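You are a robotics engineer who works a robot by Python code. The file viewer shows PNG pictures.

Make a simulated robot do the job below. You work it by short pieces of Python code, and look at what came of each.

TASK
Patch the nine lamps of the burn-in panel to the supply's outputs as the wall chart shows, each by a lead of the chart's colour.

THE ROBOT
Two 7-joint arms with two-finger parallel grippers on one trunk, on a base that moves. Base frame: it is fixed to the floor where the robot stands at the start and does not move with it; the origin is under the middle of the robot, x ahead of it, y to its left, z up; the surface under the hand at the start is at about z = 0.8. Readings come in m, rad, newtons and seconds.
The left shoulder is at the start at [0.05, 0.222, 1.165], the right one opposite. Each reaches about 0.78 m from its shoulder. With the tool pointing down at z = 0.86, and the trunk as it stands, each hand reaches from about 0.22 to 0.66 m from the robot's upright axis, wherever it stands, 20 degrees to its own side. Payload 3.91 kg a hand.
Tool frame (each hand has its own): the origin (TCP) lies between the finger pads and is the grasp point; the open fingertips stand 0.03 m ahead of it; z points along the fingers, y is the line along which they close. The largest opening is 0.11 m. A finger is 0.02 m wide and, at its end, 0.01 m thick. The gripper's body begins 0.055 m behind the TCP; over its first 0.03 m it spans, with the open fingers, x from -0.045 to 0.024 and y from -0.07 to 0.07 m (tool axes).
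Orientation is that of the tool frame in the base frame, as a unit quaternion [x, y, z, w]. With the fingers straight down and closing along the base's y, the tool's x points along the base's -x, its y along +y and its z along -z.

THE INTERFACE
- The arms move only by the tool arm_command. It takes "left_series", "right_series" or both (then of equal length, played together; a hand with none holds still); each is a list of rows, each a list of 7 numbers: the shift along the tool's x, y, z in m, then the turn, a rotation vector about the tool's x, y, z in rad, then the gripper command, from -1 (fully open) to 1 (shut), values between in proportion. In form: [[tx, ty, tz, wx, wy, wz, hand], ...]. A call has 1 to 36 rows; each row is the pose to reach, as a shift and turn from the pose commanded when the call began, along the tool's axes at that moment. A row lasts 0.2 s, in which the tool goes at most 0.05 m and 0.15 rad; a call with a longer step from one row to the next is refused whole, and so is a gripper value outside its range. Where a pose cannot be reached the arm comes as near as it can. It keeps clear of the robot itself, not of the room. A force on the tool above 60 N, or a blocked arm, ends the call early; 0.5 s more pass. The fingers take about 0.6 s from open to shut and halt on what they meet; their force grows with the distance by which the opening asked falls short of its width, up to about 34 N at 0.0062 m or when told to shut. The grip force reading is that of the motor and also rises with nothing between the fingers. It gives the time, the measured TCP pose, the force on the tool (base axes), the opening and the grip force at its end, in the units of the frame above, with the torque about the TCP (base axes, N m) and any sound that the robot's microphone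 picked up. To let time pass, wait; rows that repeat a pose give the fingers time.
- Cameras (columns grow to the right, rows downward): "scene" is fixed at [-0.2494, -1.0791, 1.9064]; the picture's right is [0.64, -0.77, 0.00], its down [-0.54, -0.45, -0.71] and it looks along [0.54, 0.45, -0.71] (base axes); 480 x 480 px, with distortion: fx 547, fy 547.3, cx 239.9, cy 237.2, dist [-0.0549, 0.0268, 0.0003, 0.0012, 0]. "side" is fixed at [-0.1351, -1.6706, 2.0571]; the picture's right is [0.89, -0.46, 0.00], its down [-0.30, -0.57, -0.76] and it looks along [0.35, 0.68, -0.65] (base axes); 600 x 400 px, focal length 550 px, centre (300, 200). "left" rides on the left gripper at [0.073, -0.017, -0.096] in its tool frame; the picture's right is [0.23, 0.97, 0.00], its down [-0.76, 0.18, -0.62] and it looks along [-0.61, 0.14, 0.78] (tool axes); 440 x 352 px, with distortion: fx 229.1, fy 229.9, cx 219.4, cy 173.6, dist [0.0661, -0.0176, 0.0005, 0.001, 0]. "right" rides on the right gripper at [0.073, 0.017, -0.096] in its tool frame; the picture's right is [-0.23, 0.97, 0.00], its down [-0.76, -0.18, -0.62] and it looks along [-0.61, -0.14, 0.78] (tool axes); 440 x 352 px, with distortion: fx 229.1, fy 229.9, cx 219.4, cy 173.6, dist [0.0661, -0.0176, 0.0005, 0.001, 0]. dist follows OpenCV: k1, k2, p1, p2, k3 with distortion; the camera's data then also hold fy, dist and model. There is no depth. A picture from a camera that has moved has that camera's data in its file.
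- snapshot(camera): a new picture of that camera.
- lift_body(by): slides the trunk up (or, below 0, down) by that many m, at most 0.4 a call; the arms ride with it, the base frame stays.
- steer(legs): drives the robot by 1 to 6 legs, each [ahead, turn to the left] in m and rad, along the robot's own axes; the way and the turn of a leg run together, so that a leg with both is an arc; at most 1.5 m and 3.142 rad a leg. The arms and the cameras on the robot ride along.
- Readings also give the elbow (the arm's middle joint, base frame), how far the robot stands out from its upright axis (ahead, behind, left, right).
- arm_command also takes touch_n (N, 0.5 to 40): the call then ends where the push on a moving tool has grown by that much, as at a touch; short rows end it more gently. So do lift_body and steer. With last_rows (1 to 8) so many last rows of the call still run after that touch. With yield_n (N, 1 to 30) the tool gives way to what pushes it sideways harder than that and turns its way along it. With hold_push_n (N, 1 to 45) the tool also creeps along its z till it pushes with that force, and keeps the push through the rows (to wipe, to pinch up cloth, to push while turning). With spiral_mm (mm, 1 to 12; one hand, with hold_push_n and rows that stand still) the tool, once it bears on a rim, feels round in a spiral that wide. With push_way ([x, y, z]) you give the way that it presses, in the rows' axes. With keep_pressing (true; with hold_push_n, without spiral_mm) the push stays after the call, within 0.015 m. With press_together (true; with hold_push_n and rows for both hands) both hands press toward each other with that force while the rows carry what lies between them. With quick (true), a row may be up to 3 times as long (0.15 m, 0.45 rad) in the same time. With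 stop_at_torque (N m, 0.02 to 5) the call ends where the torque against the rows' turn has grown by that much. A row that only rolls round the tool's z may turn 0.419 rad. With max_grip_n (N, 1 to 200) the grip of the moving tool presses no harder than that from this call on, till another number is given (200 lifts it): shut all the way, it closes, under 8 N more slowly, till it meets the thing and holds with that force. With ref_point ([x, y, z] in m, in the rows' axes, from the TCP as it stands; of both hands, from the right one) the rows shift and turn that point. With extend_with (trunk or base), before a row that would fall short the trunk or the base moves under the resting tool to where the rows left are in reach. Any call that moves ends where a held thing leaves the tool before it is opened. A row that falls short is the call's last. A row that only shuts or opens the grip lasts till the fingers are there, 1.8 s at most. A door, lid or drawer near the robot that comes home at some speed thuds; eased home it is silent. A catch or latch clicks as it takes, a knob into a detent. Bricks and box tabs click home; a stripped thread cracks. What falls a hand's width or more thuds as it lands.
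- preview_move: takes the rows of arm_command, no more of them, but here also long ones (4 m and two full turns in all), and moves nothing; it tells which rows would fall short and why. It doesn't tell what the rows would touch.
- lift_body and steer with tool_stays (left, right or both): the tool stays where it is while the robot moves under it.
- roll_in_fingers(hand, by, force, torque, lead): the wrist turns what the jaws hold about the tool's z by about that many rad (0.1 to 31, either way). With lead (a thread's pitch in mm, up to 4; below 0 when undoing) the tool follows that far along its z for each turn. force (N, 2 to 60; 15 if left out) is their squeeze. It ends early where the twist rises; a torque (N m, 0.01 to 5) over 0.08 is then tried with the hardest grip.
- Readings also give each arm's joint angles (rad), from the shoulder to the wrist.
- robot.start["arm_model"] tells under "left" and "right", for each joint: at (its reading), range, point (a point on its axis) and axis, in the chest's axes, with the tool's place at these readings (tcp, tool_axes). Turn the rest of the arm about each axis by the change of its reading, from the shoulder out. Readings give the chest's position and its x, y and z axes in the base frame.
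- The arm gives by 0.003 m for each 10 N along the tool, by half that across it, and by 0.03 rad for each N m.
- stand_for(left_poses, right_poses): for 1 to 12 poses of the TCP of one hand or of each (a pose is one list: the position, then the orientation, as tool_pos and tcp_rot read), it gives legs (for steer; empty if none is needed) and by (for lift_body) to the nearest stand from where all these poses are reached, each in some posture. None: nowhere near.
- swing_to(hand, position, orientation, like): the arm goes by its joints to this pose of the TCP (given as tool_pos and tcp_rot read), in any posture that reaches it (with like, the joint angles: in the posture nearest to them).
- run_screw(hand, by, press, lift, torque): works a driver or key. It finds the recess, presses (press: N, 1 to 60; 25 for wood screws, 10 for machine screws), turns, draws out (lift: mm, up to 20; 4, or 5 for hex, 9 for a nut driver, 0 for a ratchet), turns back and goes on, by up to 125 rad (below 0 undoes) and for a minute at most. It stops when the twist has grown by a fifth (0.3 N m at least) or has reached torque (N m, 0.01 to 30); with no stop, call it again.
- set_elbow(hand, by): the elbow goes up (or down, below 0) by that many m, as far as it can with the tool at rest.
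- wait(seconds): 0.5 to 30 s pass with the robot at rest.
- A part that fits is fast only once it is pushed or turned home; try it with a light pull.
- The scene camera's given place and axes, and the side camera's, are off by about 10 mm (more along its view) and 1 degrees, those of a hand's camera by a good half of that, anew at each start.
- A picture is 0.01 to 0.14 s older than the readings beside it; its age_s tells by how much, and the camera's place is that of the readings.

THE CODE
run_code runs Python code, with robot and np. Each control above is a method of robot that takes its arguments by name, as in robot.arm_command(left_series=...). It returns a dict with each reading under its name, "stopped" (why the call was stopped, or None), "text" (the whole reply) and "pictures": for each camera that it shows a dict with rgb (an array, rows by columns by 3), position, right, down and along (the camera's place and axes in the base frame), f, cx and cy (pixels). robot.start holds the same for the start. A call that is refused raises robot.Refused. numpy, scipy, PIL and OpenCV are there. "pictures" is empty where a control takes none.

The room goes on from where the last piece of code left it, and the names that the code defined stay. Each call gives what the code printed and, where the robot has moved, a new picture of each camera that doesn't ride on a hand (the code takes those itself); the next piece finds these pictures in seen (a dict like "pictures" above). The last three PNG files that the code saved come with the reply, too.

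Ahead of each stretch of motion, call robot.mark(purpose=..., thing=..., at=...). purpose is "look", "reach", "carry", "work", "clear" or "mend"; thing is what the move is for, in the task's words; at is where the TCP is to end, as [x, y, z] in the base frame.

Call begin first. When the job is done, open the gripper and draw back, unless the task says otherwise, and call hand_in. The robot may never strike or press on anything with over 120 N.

Request:
begin()

```text
The code runs in /workdir/runs/start0.
t: 0.0
left_tool_pos: [0.3408, -0.0286, 1.1766]
left_tcp_rot: [-0.001, 1.0, 0.0, 0.001]
left_ft_force: [1.2, 0.1, 0.4]
left_torque: [-0.02, 0.03, -0.02]
left_grip_width: 0.11
left_gripper_force: 0.0
left_joint angles: [2.644, 0.044, -2.112, 1.614, -0.461, 1.316, -2.051]
left_elbow: [0.2021, 0.216, 1.422]
right_tool_pos: [0.2618, -0.3842, 1.1651]
right_tcp_rot: [0.0, 1.0, 0.0, 0.0]
right_ft_force: [-0.1, 0.2, 1.0]
right_torque: [-0.03, -0.03, 0.01]
right_grip_width: 0.11
right_gripper_force: 0.1
right_joint angles: [0.527, 1.967, -0.033, 2.093, 2.145, -1.82, 0.48]
right_elbow: [0.0088, -0.4967, 1.2739]
trunk travel left (down, up): [-0.407, 0.075]
robot x, y, heading: [0.0032, -0.0024, 0.002]
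stands out: [0.386, 0.293, 0.293, 0.568]
chest position: [-0.0, 0.0001, 1.1644]
chest axes: [[1.0, 0.0, 0.0], [0.0, 1.0, 0.0], [0.0, 0.0, 1.0]]
at 0 s; pictures: scene, side
```

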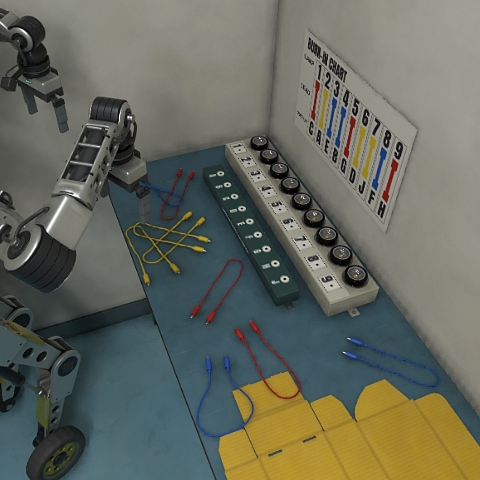

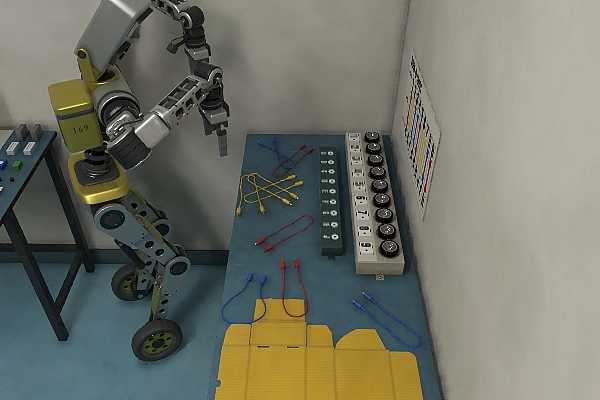

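```python
import cv2, pickle
from PIL import Image
print(robot.start.keys())
print(robot.start['arm_model'])
S={}
for c in ['scene','side','left','right']:
    r=robot.snapshot(camera=c)
    print(r.keys() if c=='scene' else '', r['text'])
    S[c]=r['pictures'][c]
    print({k:v for k,v in S[c].items() if k!='rgb'})
def save(img,name,scale=1,box=None):
    im=Image.fromarray(img)
    if box: im=im.crop(box)
    im=im.resize((int(im.width*scale),int(im.height*scale)),Image.LANCZOS)
    im.save(name)
save(S['scene']['rgb'],'a.png',2.5)
save(S['left']['rgb'],'b.png',2.5)
save(S['right']['rgb'],'c.png',2.5)
```

```text
dict_keys(['stopped', 'text', 't', 'left_tool_pos', 'left_tcp_rot', 'left_ft_force', 'left_torque', 'left_grip_width', 'left_gripper_force', 'left_joint angles', 'left_elbow', 'right_tool_pos', 'right_tcp_rot', 'right_ft_force', 'right_torque', 'right_grip_width', 'right_gripper_force', 'right_joint angles', 'right_elbow', 'trunk travel left (down, up)', 'robot x, y, heading', 'stands out', 'chest position', 'chest axes', 'pictures', 'arm_model'])
{'left': {'at': [2.644, 0.04363, -2.11098, 1.61495, -0.45989, 1.3158, -2.05076], 'range': [[-1.15192, 2.96706], [-0.40143, 2.56563], [-2.56563, 2.56563], [0.03491, 2.51327], [-2.86234, 2.86234], [-2.00713, 2.00713], [-3.00197, 3.00197]], 'point': [[0.05, 0.1578, 0.0], [0.05, 0.2222, 0.0], [0.0926, 0.2261, 0.0784], [0.2013, 0.2181, 0.257], [0.2526, 0.1391, 0.2512], [0.3404, -0.0289, 0.202], [0.3404, -0.0289, 0.147]], 'axis': [[0.0, -1.0, 0.0], [-0.8787, 0.0, 0.4773], [-0.4769, -0.0436, -0.8779], [0.7429, 0.5138, -0.4291], [-0.4483, 0.8579, 0.2512], [0.8864, 0.463, 0.0006], [-0.001, 0.0007, 1.0]], 'slides': [False, False, False, False, False, False, False], 'tcp': [0.3406, -0.029, 0.012], 'tool_axes': [[-1.0, -0.0014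, -0.001], [-0.0014, 1.0, -0.0007], [0.001, -0.0007, -1.0]]}, 'right': {'at': [0.52779, 1.96681, -0.03386, 2.09213, 2.14553, -1.82038, 0.47962], 'range': [[-1.15192, 2.96706], [-0.40143, 2.56563], [-2.56563, 2.56563], [0.03491, 2.51327], [-2.86234, 2.86234], [-2.00713, 2.00713], [-3.00197, 3.00197]], 'point': [[0.05, -0.1578, 0.0], [0.05, -0.2222, 0.0], [0.0327, -0.3046, 0.0298], [0.0098, -0.4971, 0.1087], [0.0943, -0.4719, 0.142], [0.2626, -0.3841, 0.1904], [0.2626, -0.3841, 0.1354]], 'axis': [[0.0, -1.0, 0.0], [-0.8639, 0.0, -0.5037], [-0.1943, -0.9226, 0.3333], [-0.4353, 0.3855, 0.8136], [0.8591, 0.4482, 0.2472], [0.4626, -0.8865, -0.0005], [0.0, 0.0006, -1.0]], 'slides': [False, False, False, False, False, False, False], 'tcp': [0.2626, -0.384, 0.0004], 'tool_axes': [[-1.0, -0.0014, 0.0], [-0.0014, 1.0, 0.0006], [0.0, 0.0006, -1.0]]}}
dict_keys(['stopped', 'text', 'taken', 'pictures']) taken
{'position': array([-0.2494, -1.0791,  1.9064]), 'right': array([ 0.6398, -0.7686,  0.    ]), 'down': array([-0.5422, -0.4513, -0.7088]), 'along': array([ 0.5448,  0.4535, -0.7054]), 'f': 547.0, 'cx': 239.9, 'cy': 237.2, 'fy': 547.3, 'dist': array([-0.0549,  0.0268,  0.0003,  0.0012,  0.    ]), 'model': 'radial', 'age_s': 0.105}
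 taken
{'position': array([-0.1351, -1.6706,  2.0571]), 'right': array([ 0.8873, -0.4612,  0.    ]), 'down': array([-0.2985, -0.5743, -0.7623]), 'along': array([ 0.3515,  0.6764, -0.6472]), 'f': 549.5, 'cx': 300.0, 'cy': 200.0, 'age_s': 0.094}
 taken
{'position': array([ 0.2688, -0.0454,  1.2722]), 'right': array([-2.281e-01,  9.736e-01, -3.000e-04]), 'down': array([0.7612, 0.1786, 0.6234]), 'along': array([ 0.607 ,  0.1419, -0.7819]), 'f': 229.1, 'cx': 219.4, 'cy': 173.6, 'fy': 229.9, 'dist': array([ 0.0661, -0.0176,  0.0005,  0.001 ,  0.    ]), 'model': 'radial', 'age_s': 0.1}
 taken
{'position': array([ 0.1895, -0.3678,  1.2604]), 'right': array([0.2249, 0.9744, 0.    ]), 'down': array([ 0.7627, -0.1761,  0.6222]), 'along': array([ 0.6063, -0.14  , -0.7828]), 'f': 229.1, 'cx': 219.4, 'cy': 173.6, 'fy': 229.9, 'dist': array([ 0.0661, -0.0176,  0.0005,  0.001 ,  0.    ]), 'model': 'radial', 'age_s': 0.099}
at 0 s; pictures: a.png, b.png, c.png
```

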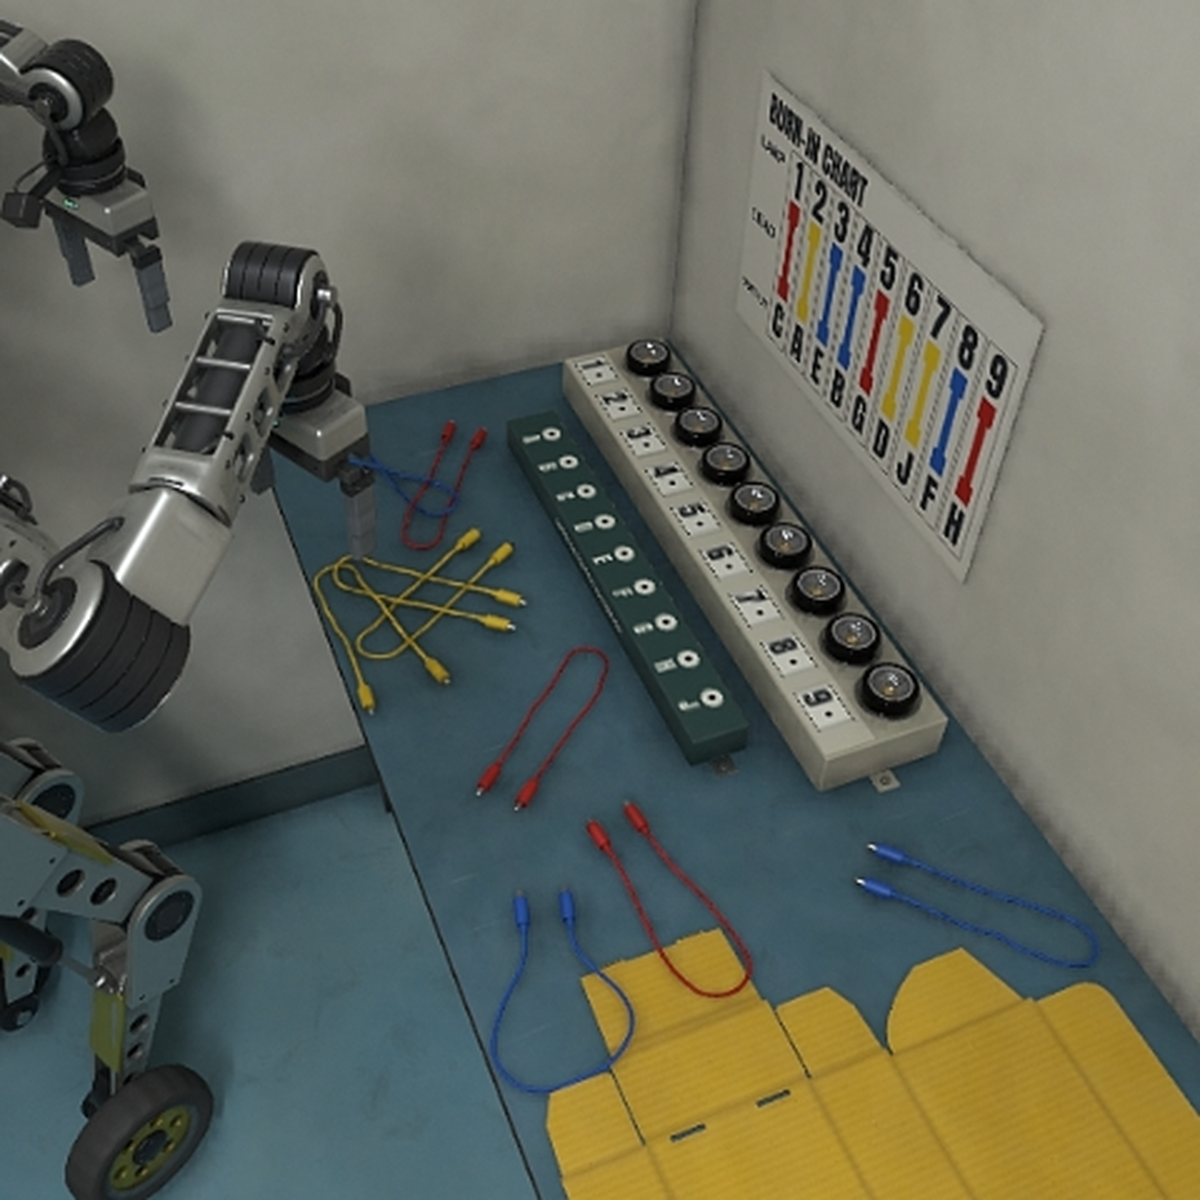

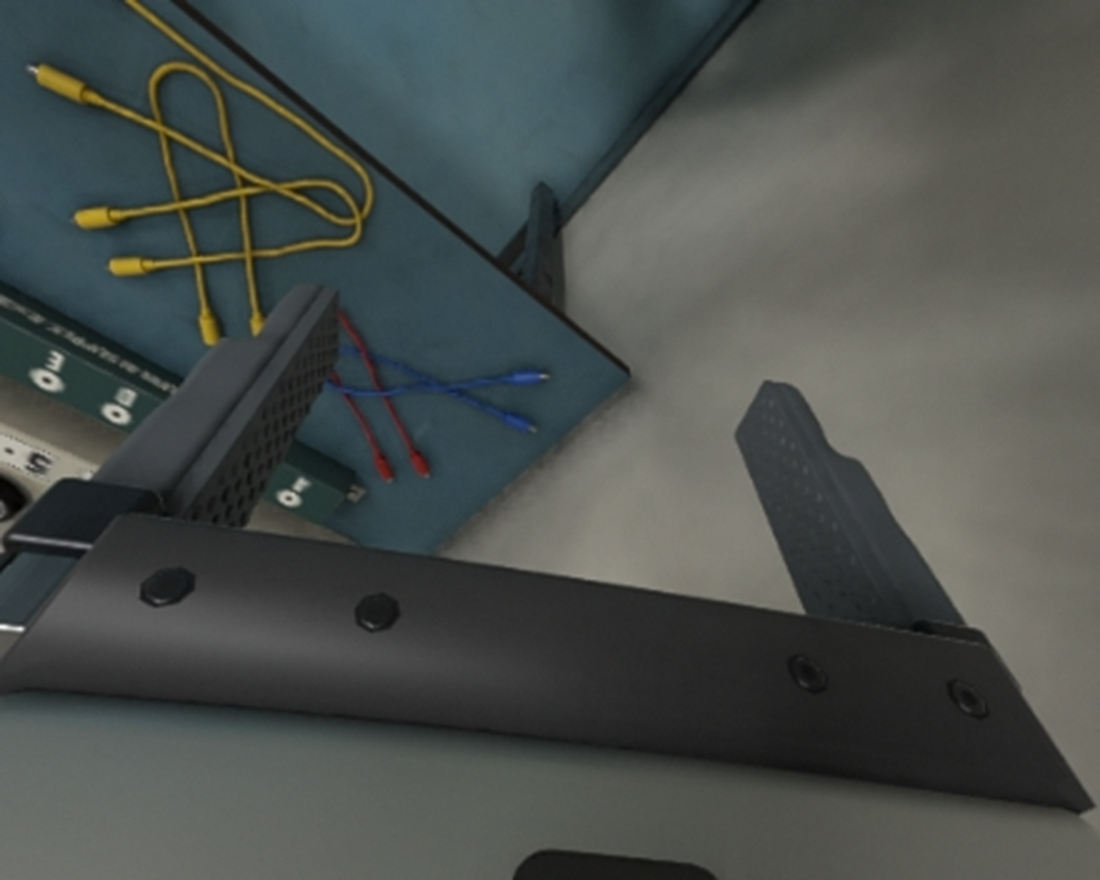

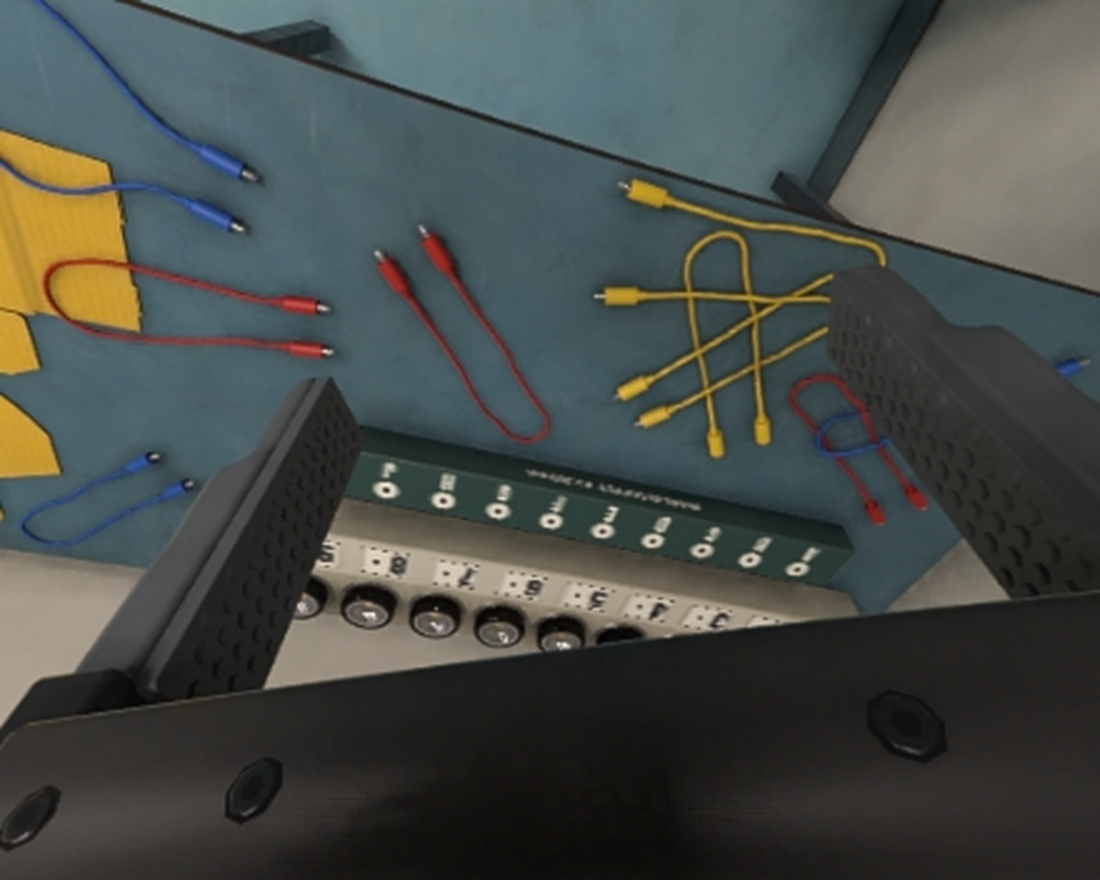

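```python
def multi(cam,n=8):
    ims=[]
    for i in range(n):
        p=robot.snapshot(camera=cam)['pictures'][cam]
        ims.append(p['rgb'].astype(np.float32))
    p=dict(p); p['rgb']=np.clip(np.mean(ims,0),0,255).astype(np.uint8)
    return p
for c in S: S[c]=multi(c)
S0=dict(S)
pickle.dump(S0,open('S0.pkl','wb'))
src=np.float32([[306,28],[418,130],[385,233],[294,125]])
dst=np.float32([[20,20],[1180,20],[1180,720],[20,720]])
H=cv2.getPerspectiveTransform(src,dst)
Image.fromarray(cv2.warpPerspective(S['scene']['rgb'],H,(1200,740),flags=cv2.INTER_CUBIC)).save('a.png')
save(S['scene']['rgb'],'b.png',6,(190,125,390,325))
save(S['side']['rgb'],'c.png',5,(200,120,450,360))
```

```text
at 0 s; pictures: a.png, b.png, c.png
```

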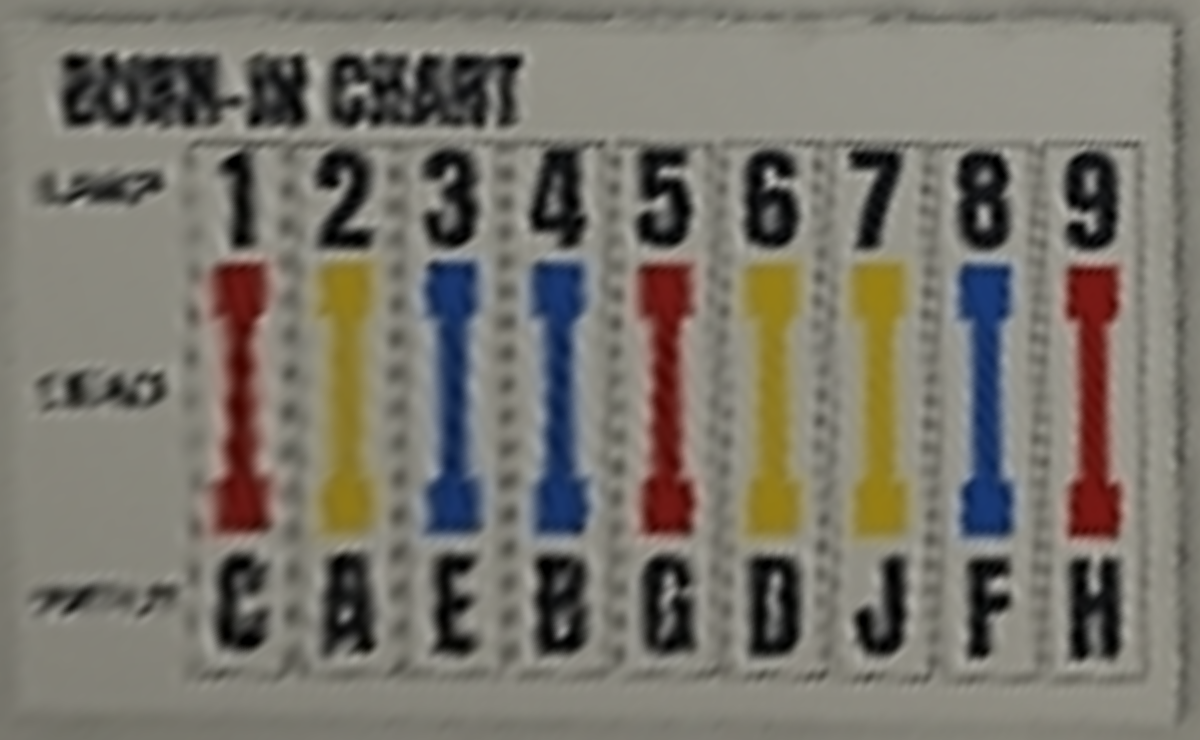

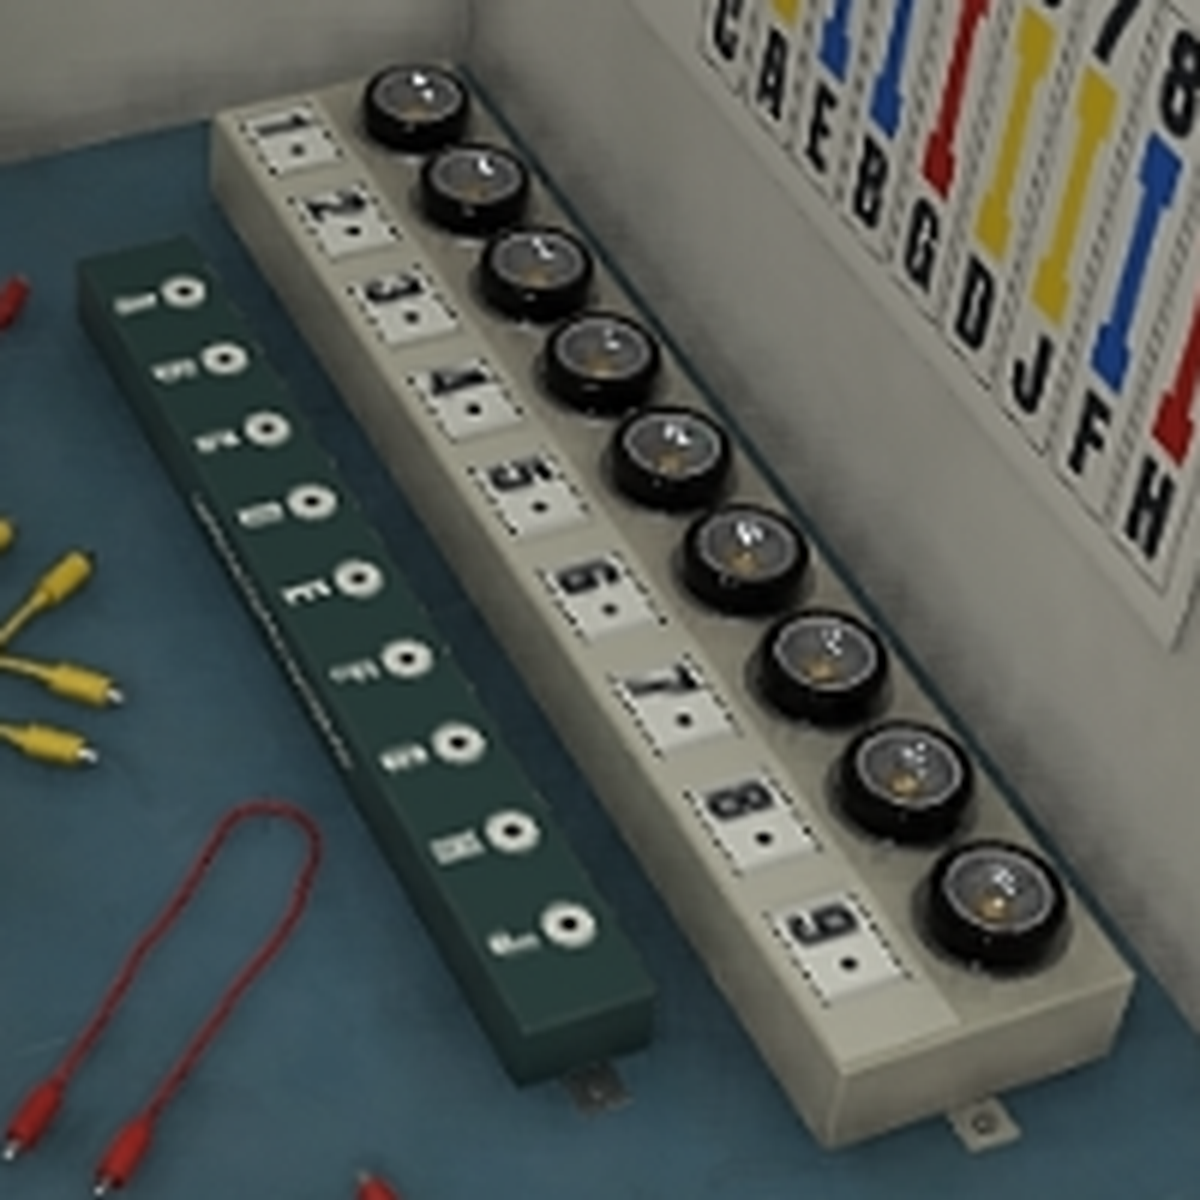

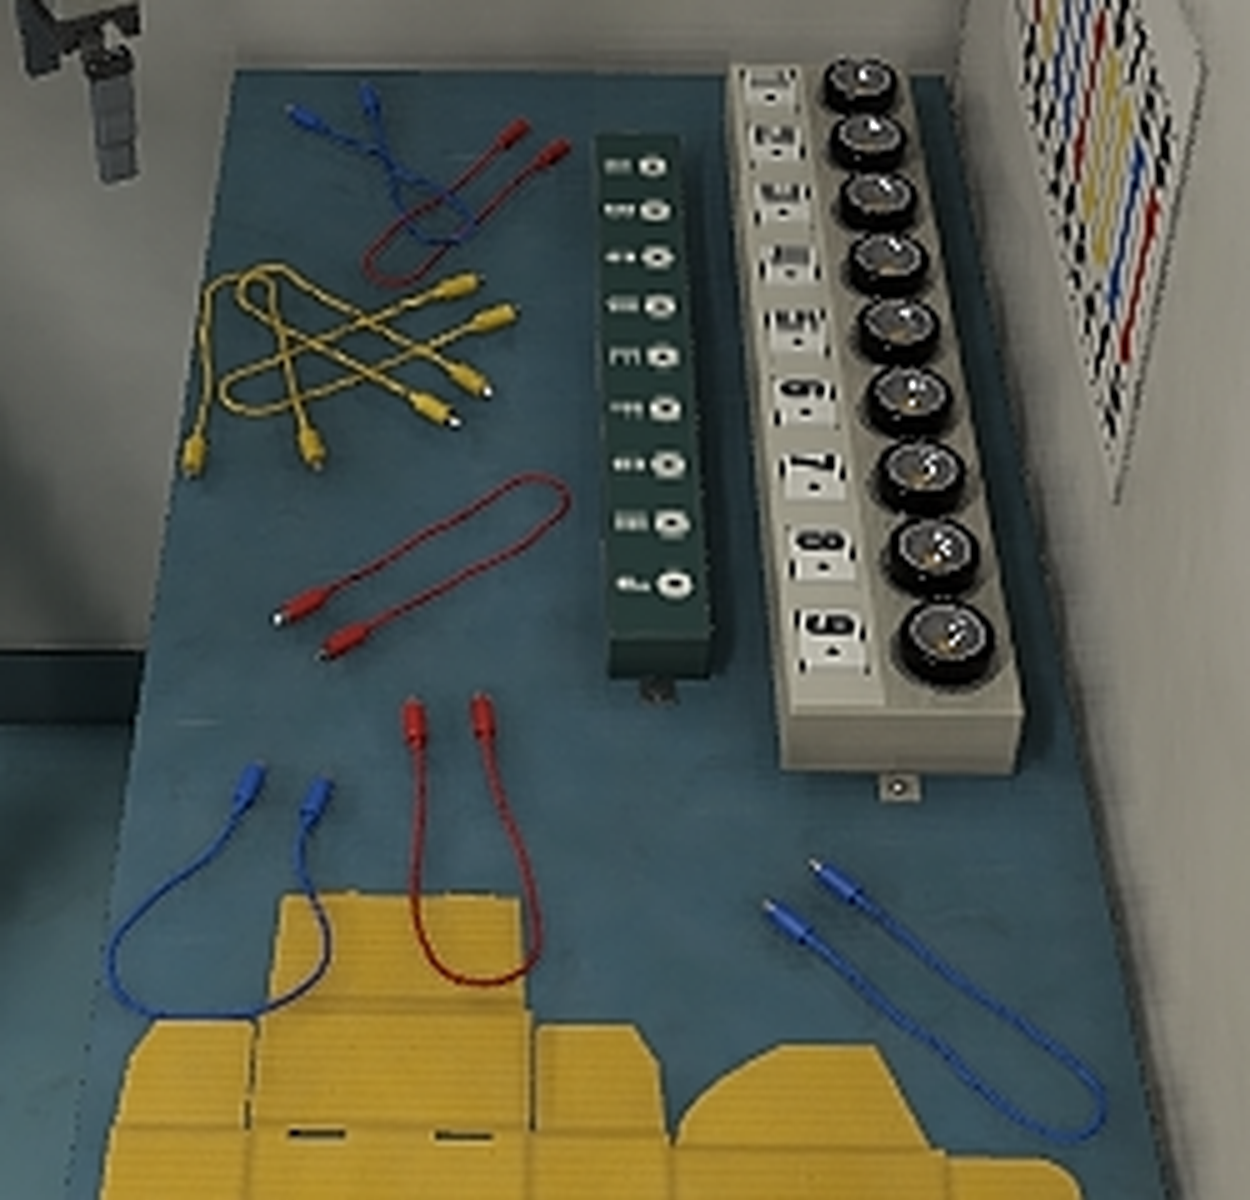

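```python
from scipy.spatial.transform import Rotation as Rot
from scipy.optimize import least_squares
np.set_printoptions(precision=4,suppress=True,linewidth=160)
def Kd(p):
    K=np.array([[p['f'],0,p['cx']],[0,p.get('fy',p['f']),p['cy']],[0,0,1.]])
    return K,np.array(p.get('dist',np.zeros(5)),float)
def Rc(p):
    R=np.array([p['right'],p['down'],p['along']],float).T
    U,_,Vt=np.linalg.svd(R); return U@Vt
def proj(p,X):
    X=np.atleast_2d(np.array(X,float)); K,d=Kd(p)
    c=(X-p['position'])@Rc(p)
    x=c[:,0]/c[:,2]; y=c[:,1]/c[:,2]; r2=x*x+y*y
    k=1+d[0]*r2+d[1]*r2*r2
    xd=x*k+2*d[2]*x*y+d[3]*(r2+2*x*x); yd=y*k+d[2]*(r2+2*y*y)+2*d[3]*x*y
    uv=np.stack([K[0,0]*xd+K[0,2],K[1,1]*yd+K[1,2]],1)
    uv[(c[:,2]<=0)|(r2>2.5)]=-1e4
    return uv
def ray(p,uv):
    K,d=Kd(p); uv=np.array(uv,float).reshape(-1,1,2)
    n=cv2.undistortPointsIter(uv,K,d,None,None,(3,50,1e-9)).reshape(-1,2)
    v=np.c_[n,np.ones(len(n))]@Rc(p).T
    return v/np.linalg.norm(v,axis=1,keepdims=True)
def onz(p,uv,z):
    v=ray(p,uv); t=(z-p['position'][2])/v[:,2]
    return p['position']+v*t[:,None]
def tri(ps,uvs):
    A=np.zeros((3,3)); b=np.zeros(3)
    for p,uv in zip(ps,uvs):
        v=ray(p,uv)[0]; M=np.eye(3)-np.outer(v,v); A+=M; b+=M@p['position']
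    return np.linalg.solve(A,b)
def blob(p,uv,r=2,dark=True):
    g=p['rgb'].astype(float).mean(2); u,v=uv
    for it in range(4):
        U,V=np.meshgrid(np.arange(int(round(u))-r-1,int(round(u))+r+2),np.arange(int(round(v))-r-1,int(round(v))+r+2))
        w=g[V,U]; m=np.clip(r+0.5-np.hypot(U-u,V-v),0,1)
        if dark: w=np.clip(np.percentile(w[m>0],70)-w,0,None)
        else: w=np.clip(w-np.percentile(w,20),0,None)
        w=w*m; u=(w*U).sum()/w.sum(); v=(w*V).sum()/w.sum()
    return np.array([u,v])
def cv_(x,y,s,box): return ((x+.5)/s-.5+box[0],(y+.5)/s-.5+box[1])
obs={'scene':{},'side':{},'right':{},'left':{}}
L='ABCDEFGHJ'
sc=[(184,291),(225,358),(267,428),(312,501),(358,579),(407,658),(459,743),(512,831),(568,923)]
sl=[(297,149),(353,231),(412,317),(473,409),(540,507),(610,609),(684,720),(764,837),(849,963)]
dc=[(652,165),(655,210),(657,257),(660,305),(662,356),(665,408),(668,464),(671,522),(675,583)]
dl=[(770,97),(777,152),(783,211),(790,273),(798,342),(806,412),(814,486),(823,566),(833,651)]
for i in range(9):
    obs['scene'][L[i]]=blob(S['scene'],cv_(*sc[i],6,(190,125)))
    obs['scene'][str(i+1)]=blob(S['scene'],cv_(*sl[i],6,(190,125)))
    obs['side'][L[i]]=np.array(cv_(*dc[i],5,(200,120)))
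    obs['side'][str(i+1)]=np.array(cv_(*dl[i],5,(200,120)))
rc=[(798,569),(750,560),(702,550),(652,540),(602,530),(551,521),(498,511),(443,500),(386,490)]
for i in range(9): obs['right'][L[i]]=np.array(cv_(*rc[i],2.5,(0,0)))
for k in list(L)+list('123456789'):
    cs=[c for c in obs if k in obs[c]]
    X=tri([S[c] for c in cs],[obs[c][k] for c in cs])
    print(k,X,[ (proj(S[c],X)[0]-obs[c][k]).round(1) for c in cs])
save(S['right']['rgb'],'a.png',5,(110,150,360,280))
save(S['left']['rgb'],'b.png',5,(0,0,260,230))
save(S['right']['rgb'],'c.png',5.5,(220,50,440,230))
```

```text
A [ 0.7366 -0.2102  0.8615] [array([7.6, 3.2]), array([-3.4, -2.4]), array([ 4.1, -0.6])]
B [ 0.7099 -0.2602  0.8613] [array([7.7, 2.9]), array([-3.6, -2.5]), array([ 3.7, -0.9])]
C [ 0.6838 -0.3089  0.8604] [array([7.6, 2.9]), array([-3.7, -2.6]), array([ 3.3, -0.9])]
D [ 0.6574 -0.3584  0.8601] [array([7.6, 2.7]), array([-3.8, -2.6]), array([ 3.1, -0.9])]
E [ 0.6314 -0.407   0.859 ] [array([7.5, 2.6]), array([-3.8, -2.7]), array([ 2.8, -1.2])]
F [ 0.6059 -0.4556  0.8582] [array([7.6, 2.1]), array([-3.9, -2.7]), array([ 2.5, -1.6])]
G [ 0.5804 -0.5044  0.8569] [array([7.5, 1.9]), array([-3.8, -2.8]), array([ 2.4, -1.9])]
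H [ 0.5546 -0.5533  0.8556] [array([7.5, 1.9]), array([-3.9, -2.9]), array([ 2.4, -1.9])]
J [ 0.5292 -0.6024  0.8545] [array([7.7, 1.6]), array([-3.9, -2.9]), array([ 2.3, -2.2])]
1 [ 0.9439 -0.0815  0.7784] [array([-0.1,  2. ]), array([ 0.5, -1.6])]
2 [ 0.9052 -0.1543  0.7793] [array([-0.1,  1.7]), array([ 0.4, -1.3])]
3 [ 0.8641 -0.2289  0.7819] [array([-0.2,  1.5]), array([ 0.4, -1.2])]
4 [ 0.8244 -0.3019  0.7835] [array([-0.1,  1.2]), array([ 0.4, -0.9])]
5 [ 0.7861 -0.3743  0.7822] [array([-0.2,  1.2]), array([ 0.4, -0.9])]
6 [ 0.7469 -0.4469  0.7841] [array([-0.2,  1. ]), array([ 0.3, -0.8])]
7 [ 0.7067 -0.5197  0.7865] [array([-0.1,  0.6]), array([ 0.2, -0.5])]
8 [ 0.6673 -0.5922  0.7882] [array([-0.1,  0.4]), array([ 0.1, -0.3])]
9 [ 0.6288 -0.6636  0.7894] [array([-0. ,  0.2]), array([ 0.1, -0.1])]
at 0 s; pictures: a.png, b.png, c.png
```

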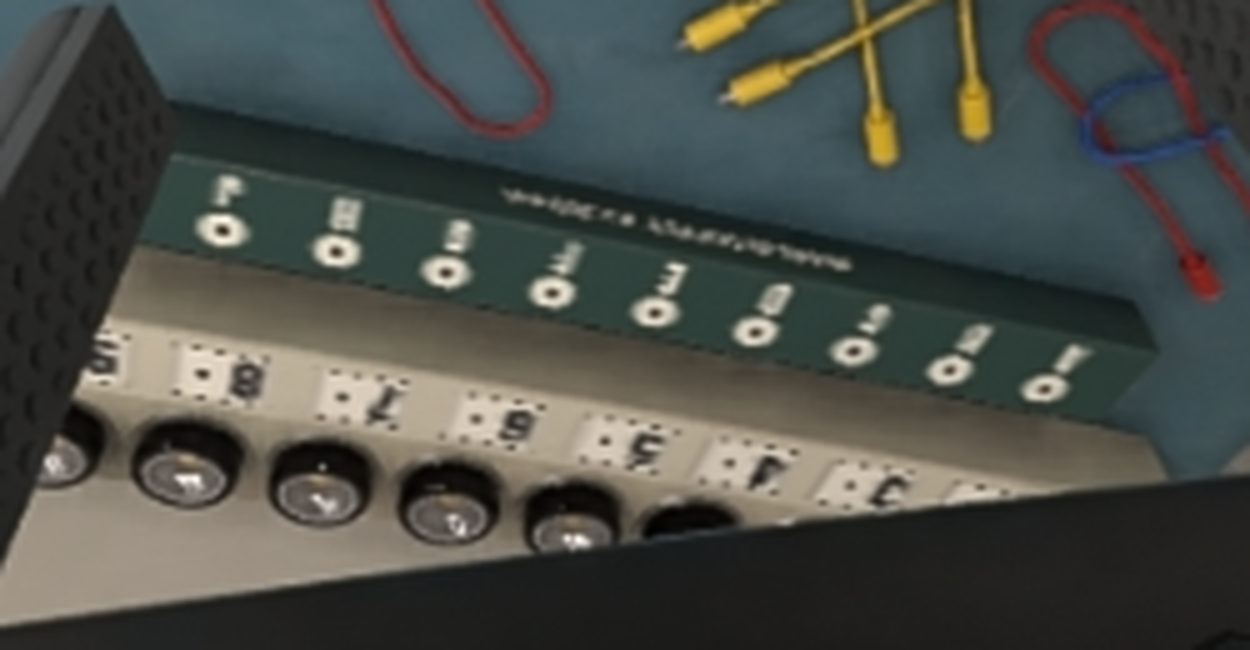

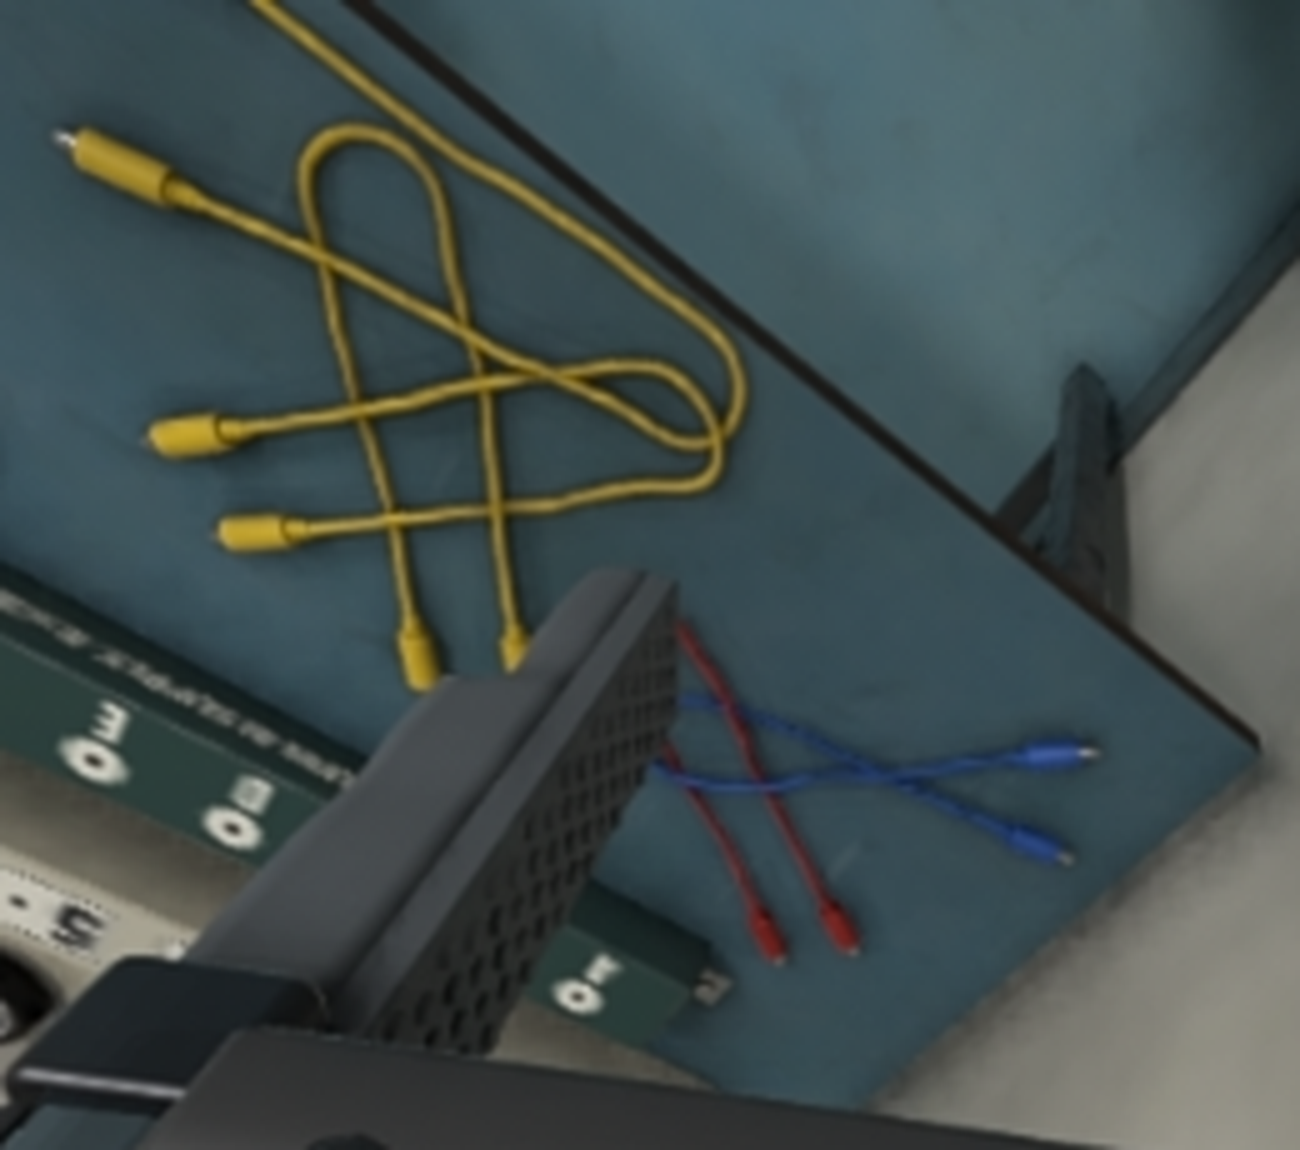

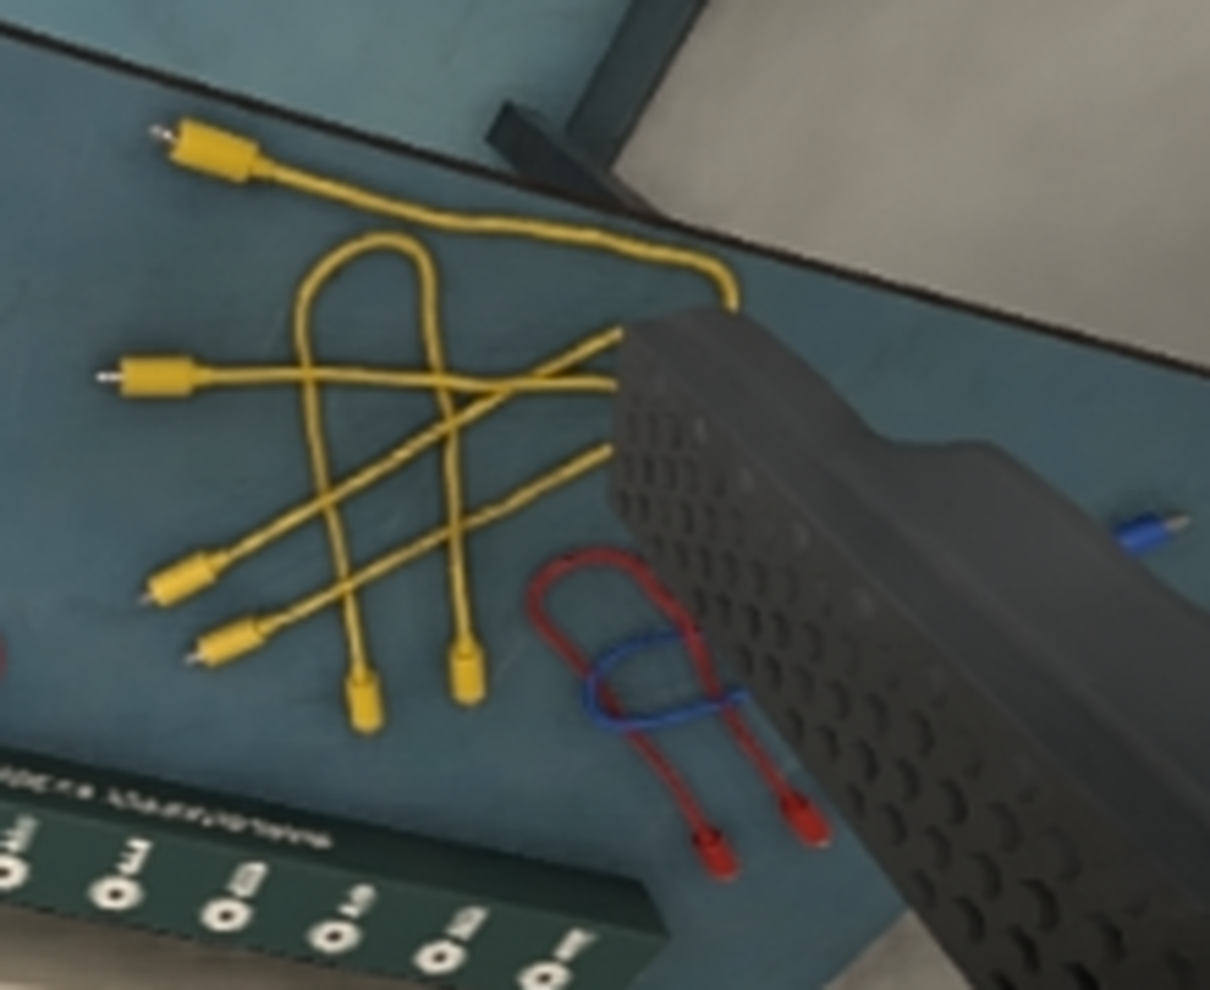

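```python
def add(c,k,x,y,s,box): obs[c][k]=np.array(cv_(x,y,s,box))
for k,xy in zip(L,[(1045,388),(949,370),(853,351),(755,332),(654,312),(552,292),(446,272),(336,251),(222,230)]): add('right',k,*xy,5,(110,150))
for k,xy in zip('345678',[(851,486),(728,463),(605,441),(476,419),(343,397),(203,374)]): add('right',k,*xy,5,(110,150))
for k,xy in dict(A=(578,996),D=(233,828),E=(93,761),Y1b=(122,167),Y2a=(186,436),Y2b=(252,533),Y3a=(419,661),R1a=(767,936),R1b=(840,928),B1a=(1053,754),B1b=(1035,843),corner=(1257,753)).items(): add('left',k,*xy,5,(0,0))
add('left','5',17,902,5,(0,0))
for k,xy in dict(Y1a=(214,151),Y1b=(157,377),Y2a=(182,580),Y2b=(230,641),Y3a=(365,703),Y3b=(468,675),R1a=(715,853),R1b=(808,820),B1a=(1145,532)).items(): add('right',k,*xy,5.5,(220,50))
for k,xy in dict(R2a=(436,253),R2b=(392,276),R3a=(302,304),R3b=(305,349),B2a=(222,162),B2b=(211,216),B3a=(137,464),B3b=(174,490)).items(): add('right',k,*xy,2.5,(0,0))
for k,xy in dict(Y1a=(365,696),Y1b=(436,669),Y2a=(495,622),Y2b=(509,597),Y3a=(502,553),Y3b=(469,539),R1a=(479,437),R1b=(449,431),R2a=(489,777),R2b=(526,792),R3a=(598,835),R3b=(635,817),B2a=(521,909),B2b=(567,905),B3a=(877,887),B3b=(888,852)).items(): add('scene',k,*xy,2.5,(0,0))
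for k,xy in dict(Y1a=(194,452),Y1b=(311,444),Y2a=(432,408),Y2b=(470,379),Y3a=(495,319),Y3b=(458,287),R1a=(553,154),R1b=(513,131),R2a=(303,604),R2b=(346,641),R3a=(414,720),R3b=(483,714),B2a=(249,785),B2b=(316,798),B3a=(789,921),B3b=(838,881),B1a=(305,119),B1b=(371,100),corner=(236,70)).items(): add('side',k,*xy,5,(200,120))
plugs=[c+n+e for c in 'RYB' for n in '123' for e in 'ab']
cams=['scene','side','right','left']
def adj(p,d):
    q=dict(p); R=Rc(p)@Rot.from_rotvec(d[3:6]).as_matrix()
    q['position']=p['position']+Rc(p)@d[:3]; q['right'],q['down'],q['along']=R.T
    return q
def model(x):
    P={}
    a=x[0]; u=np.array([np.cos(a),np.sin(a),0]); v=np.array([-np.sin(a),np.cos(a),0])
    a2=x[10]; v2=np.array([-np.sin(a2),np.cos(a2),0])
    for i in range(9):
        P[L[i]]=x[1:4]+v*x[4]*(4-i); P[str(i+1)]=x[5:8]+v2*x[8]*(4-i)
    for i,k in enumerate(plugs): P[k]=np.r_[x[11+2*i:13+2*i],x[9]+0.008]
    P['corner']=np.r_[x[47:49],x[9]]
    return P
def res(x):
    P=model(x); r=[]
    for j,c in enumerate(cams):
        d=x[49+6*j:55+6*j]; q=adj(S0[c],d)
        ks=list(obs[c]); e=proj(q,[P[k] for k in ks])-np.array([obs[c][k] for k in ks])
        w=np.array([0.25 if len(k)==1 else 0.6 for k in ks])
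        r+=list((e/w[:,None]).ravel())
        s=1 if j<2 else 0.55
        r+=list(d[:3]/(0.007*s))+list(d[3:]/(0.011*s))
    r.append((x[9]-0.8)/0.02)
    return np.array(r)
x0=np.r_[-0.49,0.63,-0.41,0.85,0.055,0.75,-0.45,0.86,0.075,0.8,-0.49,np.concatenate([onz(S0['side'],obs['side'][k],0.808)[0,:2] for k in plugs]),0.6,0.15,np.zeros(24)]
sol=least_squares(res,x0); x=sol.x
print(np.sqrt(np.mean(sol.fun**2)),x[:11]); print(x[49:].reshape(4,6))
cov=np.linalg.inv(sol.jac.T@sol.jac); print(np.sqrt(np.diag(cov))[:11])
CAL={c:x[49+6*j:55+6*j].copy() for j,c in enumerate(cams)}
P0=model(x); ang=x[0]; ZT=x[9]
U=np.array([np.cos(ang),np.sin(ang),0]); V=np.array([-np.sin(ang),np.cos(ang),0]); Z=np.array([0,0,1.])
def toB(X): X=np.array(X); return np.stack([X@U,X@V,X@Z],-1)
def frB(b): b=np.array(b,float); return b[...,0:1]*U+b[...,1:2]*V+b[...,2:3]*Z
for k in P0: print(k,P0[k],toB(P0[k]))
def top(p,z,ur=(0.3,1.1),vr=(-0.85,0.45),res=0.001,grid=0.1):
    us=np.arange(ur[1],ur[0],-res); vs=np.arange(vr[1],vr[0],-res)
    VV,UU=np.meshgrid(vs,us)
    X=frB(np.stack([UU,VV,np.full_like(UU,z)],-1).reshape(-1,3))
    uv=proj(p,X).reshape(len(us),len(vs),2).astype(np.float32)
    im=cv2.remap(p['rgb'],uv[...,0],uv[...,1],cv2.INTER_CUBIC)
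    if grid:
        for a in np.arange(np.ceil(ur[0]/grid)*grid,ur[1],grid):
            y=int(round((ur[1]-a)/res)); cv2.putText(im,'%.2f'%a,(0,y+4),0,0.45,(255,255,255),1)
            for b in np.arange(np.ceil(vr[0]/grid)*grid,vr[1],grid):
                xx=int(round((vr[1]-b)/res)); cv2.drawMarker(im,(xx,y),(255,255,255),0,6,1)
        for b in np.arange(np.ceil(vr[0]/grid)*grid,vr[1],grid):
            xx=int(round((vr[1]-b)/res)); cv2.putText(im,'%.2f'%b,(xx-18,12),0,0.45,(255,255,255),1)
    return im
save(top(adj(S0['scene'],CAL['scene']),ZT+0.005),'a.png')
save(top(adj(S0['side'],CAL['side']),ZT+0.005),'b.png')
save(top(adj(S0['right'],CAL['right']),ZT+0.005),'c.png')
```

```text
0.5892768516155685 [-0.4929  0.6492 -0.4196  0.8375  0.0565  0.731  -0.4638  0.8523  0.0746  0.7987 -0.4926]
[[ 0.0027 -0.0073  0.0055 -0.0172  0.0257 -0.0096]
 [ 0.0027 -0.0011 -0.0025 -0.0053  0.0023  0.0024]
 [-0.0013 -0.0017  0.0097  0.0045 -0.0029 -0.0005]
 [ 0.0035 -0.0006 -0.0102 -0.0036 -0.0078  0.0017]]
[0.0033 0.0038 0.003  0.0036 0.0003 0.004  0.0032 0.0037 0.0003 0.0036 0.0033]
A [ 0.756  -0.2207  0.8375] [0.7704 0.1634 0.8375]
1 [ 0.8722 -0.2007  0.8523] [0.8634 0.2359 0.8523]
B [ 0.7293 -0.2704  0.8375] [0.7704 0.1069 0.8375]
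2 [ 0.8369 -0.2665  0.8523] [0.8634 0.1613 0.8523]
C [ 0.7026 -0.3201  0.8375] [0.7704 0.0505 0.8375]
3 [ 0.8016 -0.3323  0.8523] [0.8634 0.0867 0.8523]
D [ 0.6759 -0.3699  0.8375] [ 0.7704 -0.006   0.8375]
4 [ 0.7663 -0.398   0.8523] [0.8635 0.012  0.8523]
E [ 0.6492 -0.4196  0.8375] [ 0.7704 -0.0624  0.8375]
5 [ 0.731  -0.4638  0.8523] [ 0.8635 -0.0626  0.8523]
F [ 0.6225 -0.4693  0.8375] [ 0.7704 -0.1189  0.8375]
6 [ 0.6957 -0.5295  0.8523] [ 0.8635 -0.1373  0.8523]
G [ 0.5958 -0.519   0.8375] [ 0.7704 -0.1753  0.8375]
7 [ 0.6604 -0.5953  0.8523] [ 0.8635 -0.2119  0.8523]
H [ 0.569  -0.5688  0.8375] [ 0.7704 -0.2318  0.8375]
8 [ 0.6252 -0.6611  0.8523] [ 0.8636 -0.2865  0.8523]
J [ 0.5423 -0.6185  0.8375] [ 0.7704 -0.2882  0.8375]
9 [ 0.5899 -0.7268  0.8523] [ 0.8636 -0.3612  0.8523]
R1a [ 0.719  -0.1316  0.8067] [0.6956 0.2243 0.8067]
R1b [ 0.7042 -0.0927  0.8067] [0.6642 0.2516 0.8067]
R2a [ 0.338  -0.4968  0.8067] [ 0.5328 -0.2777  0.8067]
R2b [ 0.3481 -0.5378  0.8067] [ 0.5611 -0.3091  0.8067]
R3a [ 0.3552 -0.6213  0.8067] [ 0.6069 -0.3792  0.8067]
R3b [ 0.3942 -0.6377  0.8067] [ 0.6491 -0.3752  0.8067]
Y1a [ 0.3316 -0.3292  0.8067] [ 0.4479 -0.1331  0.8067]
Y1b [ 0.406  -0.3598  0.8067] [ 0.5279 -0.1248  0.8067]
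Y2a [ 0.4985 -0.3627  0.8067] [ 0.6108 -0.0837  0.8067]
Y2b [ 0.5357 -0.3475  0.8067] [ 0.6364 -0.0527  0.8067]
Y3a [ 0.5839 -0.2918  0.8067] [0.6525 0.0192 0.8067]
Y3b [ 0.5766 -0.2479  0.8067] [0.6253 0.0544 0.8067]
B1a [0.5641 0.0045 0.8067] [0.4948 0.2709 0.8067]
B1b [0.623  0.0015 0.8067] [0.5481 0.2962 0.8067]
B2a [ 0.2451 -0.621   0.8067] [ 0.5098 -0.4311  0.8067]
B2b [ 0.2762 -0.6502  0.8067] [ 0.551  -0.4421  0.8067]
B3a [ 0.4775 -0.8613  0.8067] [ 0.8282 -0.5328  0.8067]
B3b [ 0.518  -0.8491  0.8067] [ 0.8582 -0.5029  0.8067]
corner [0.5486 0.0998 0.7987] [0.4361 0.3475 0.7987]
at 0 s; pictures: a.png, b.png, c.png
```

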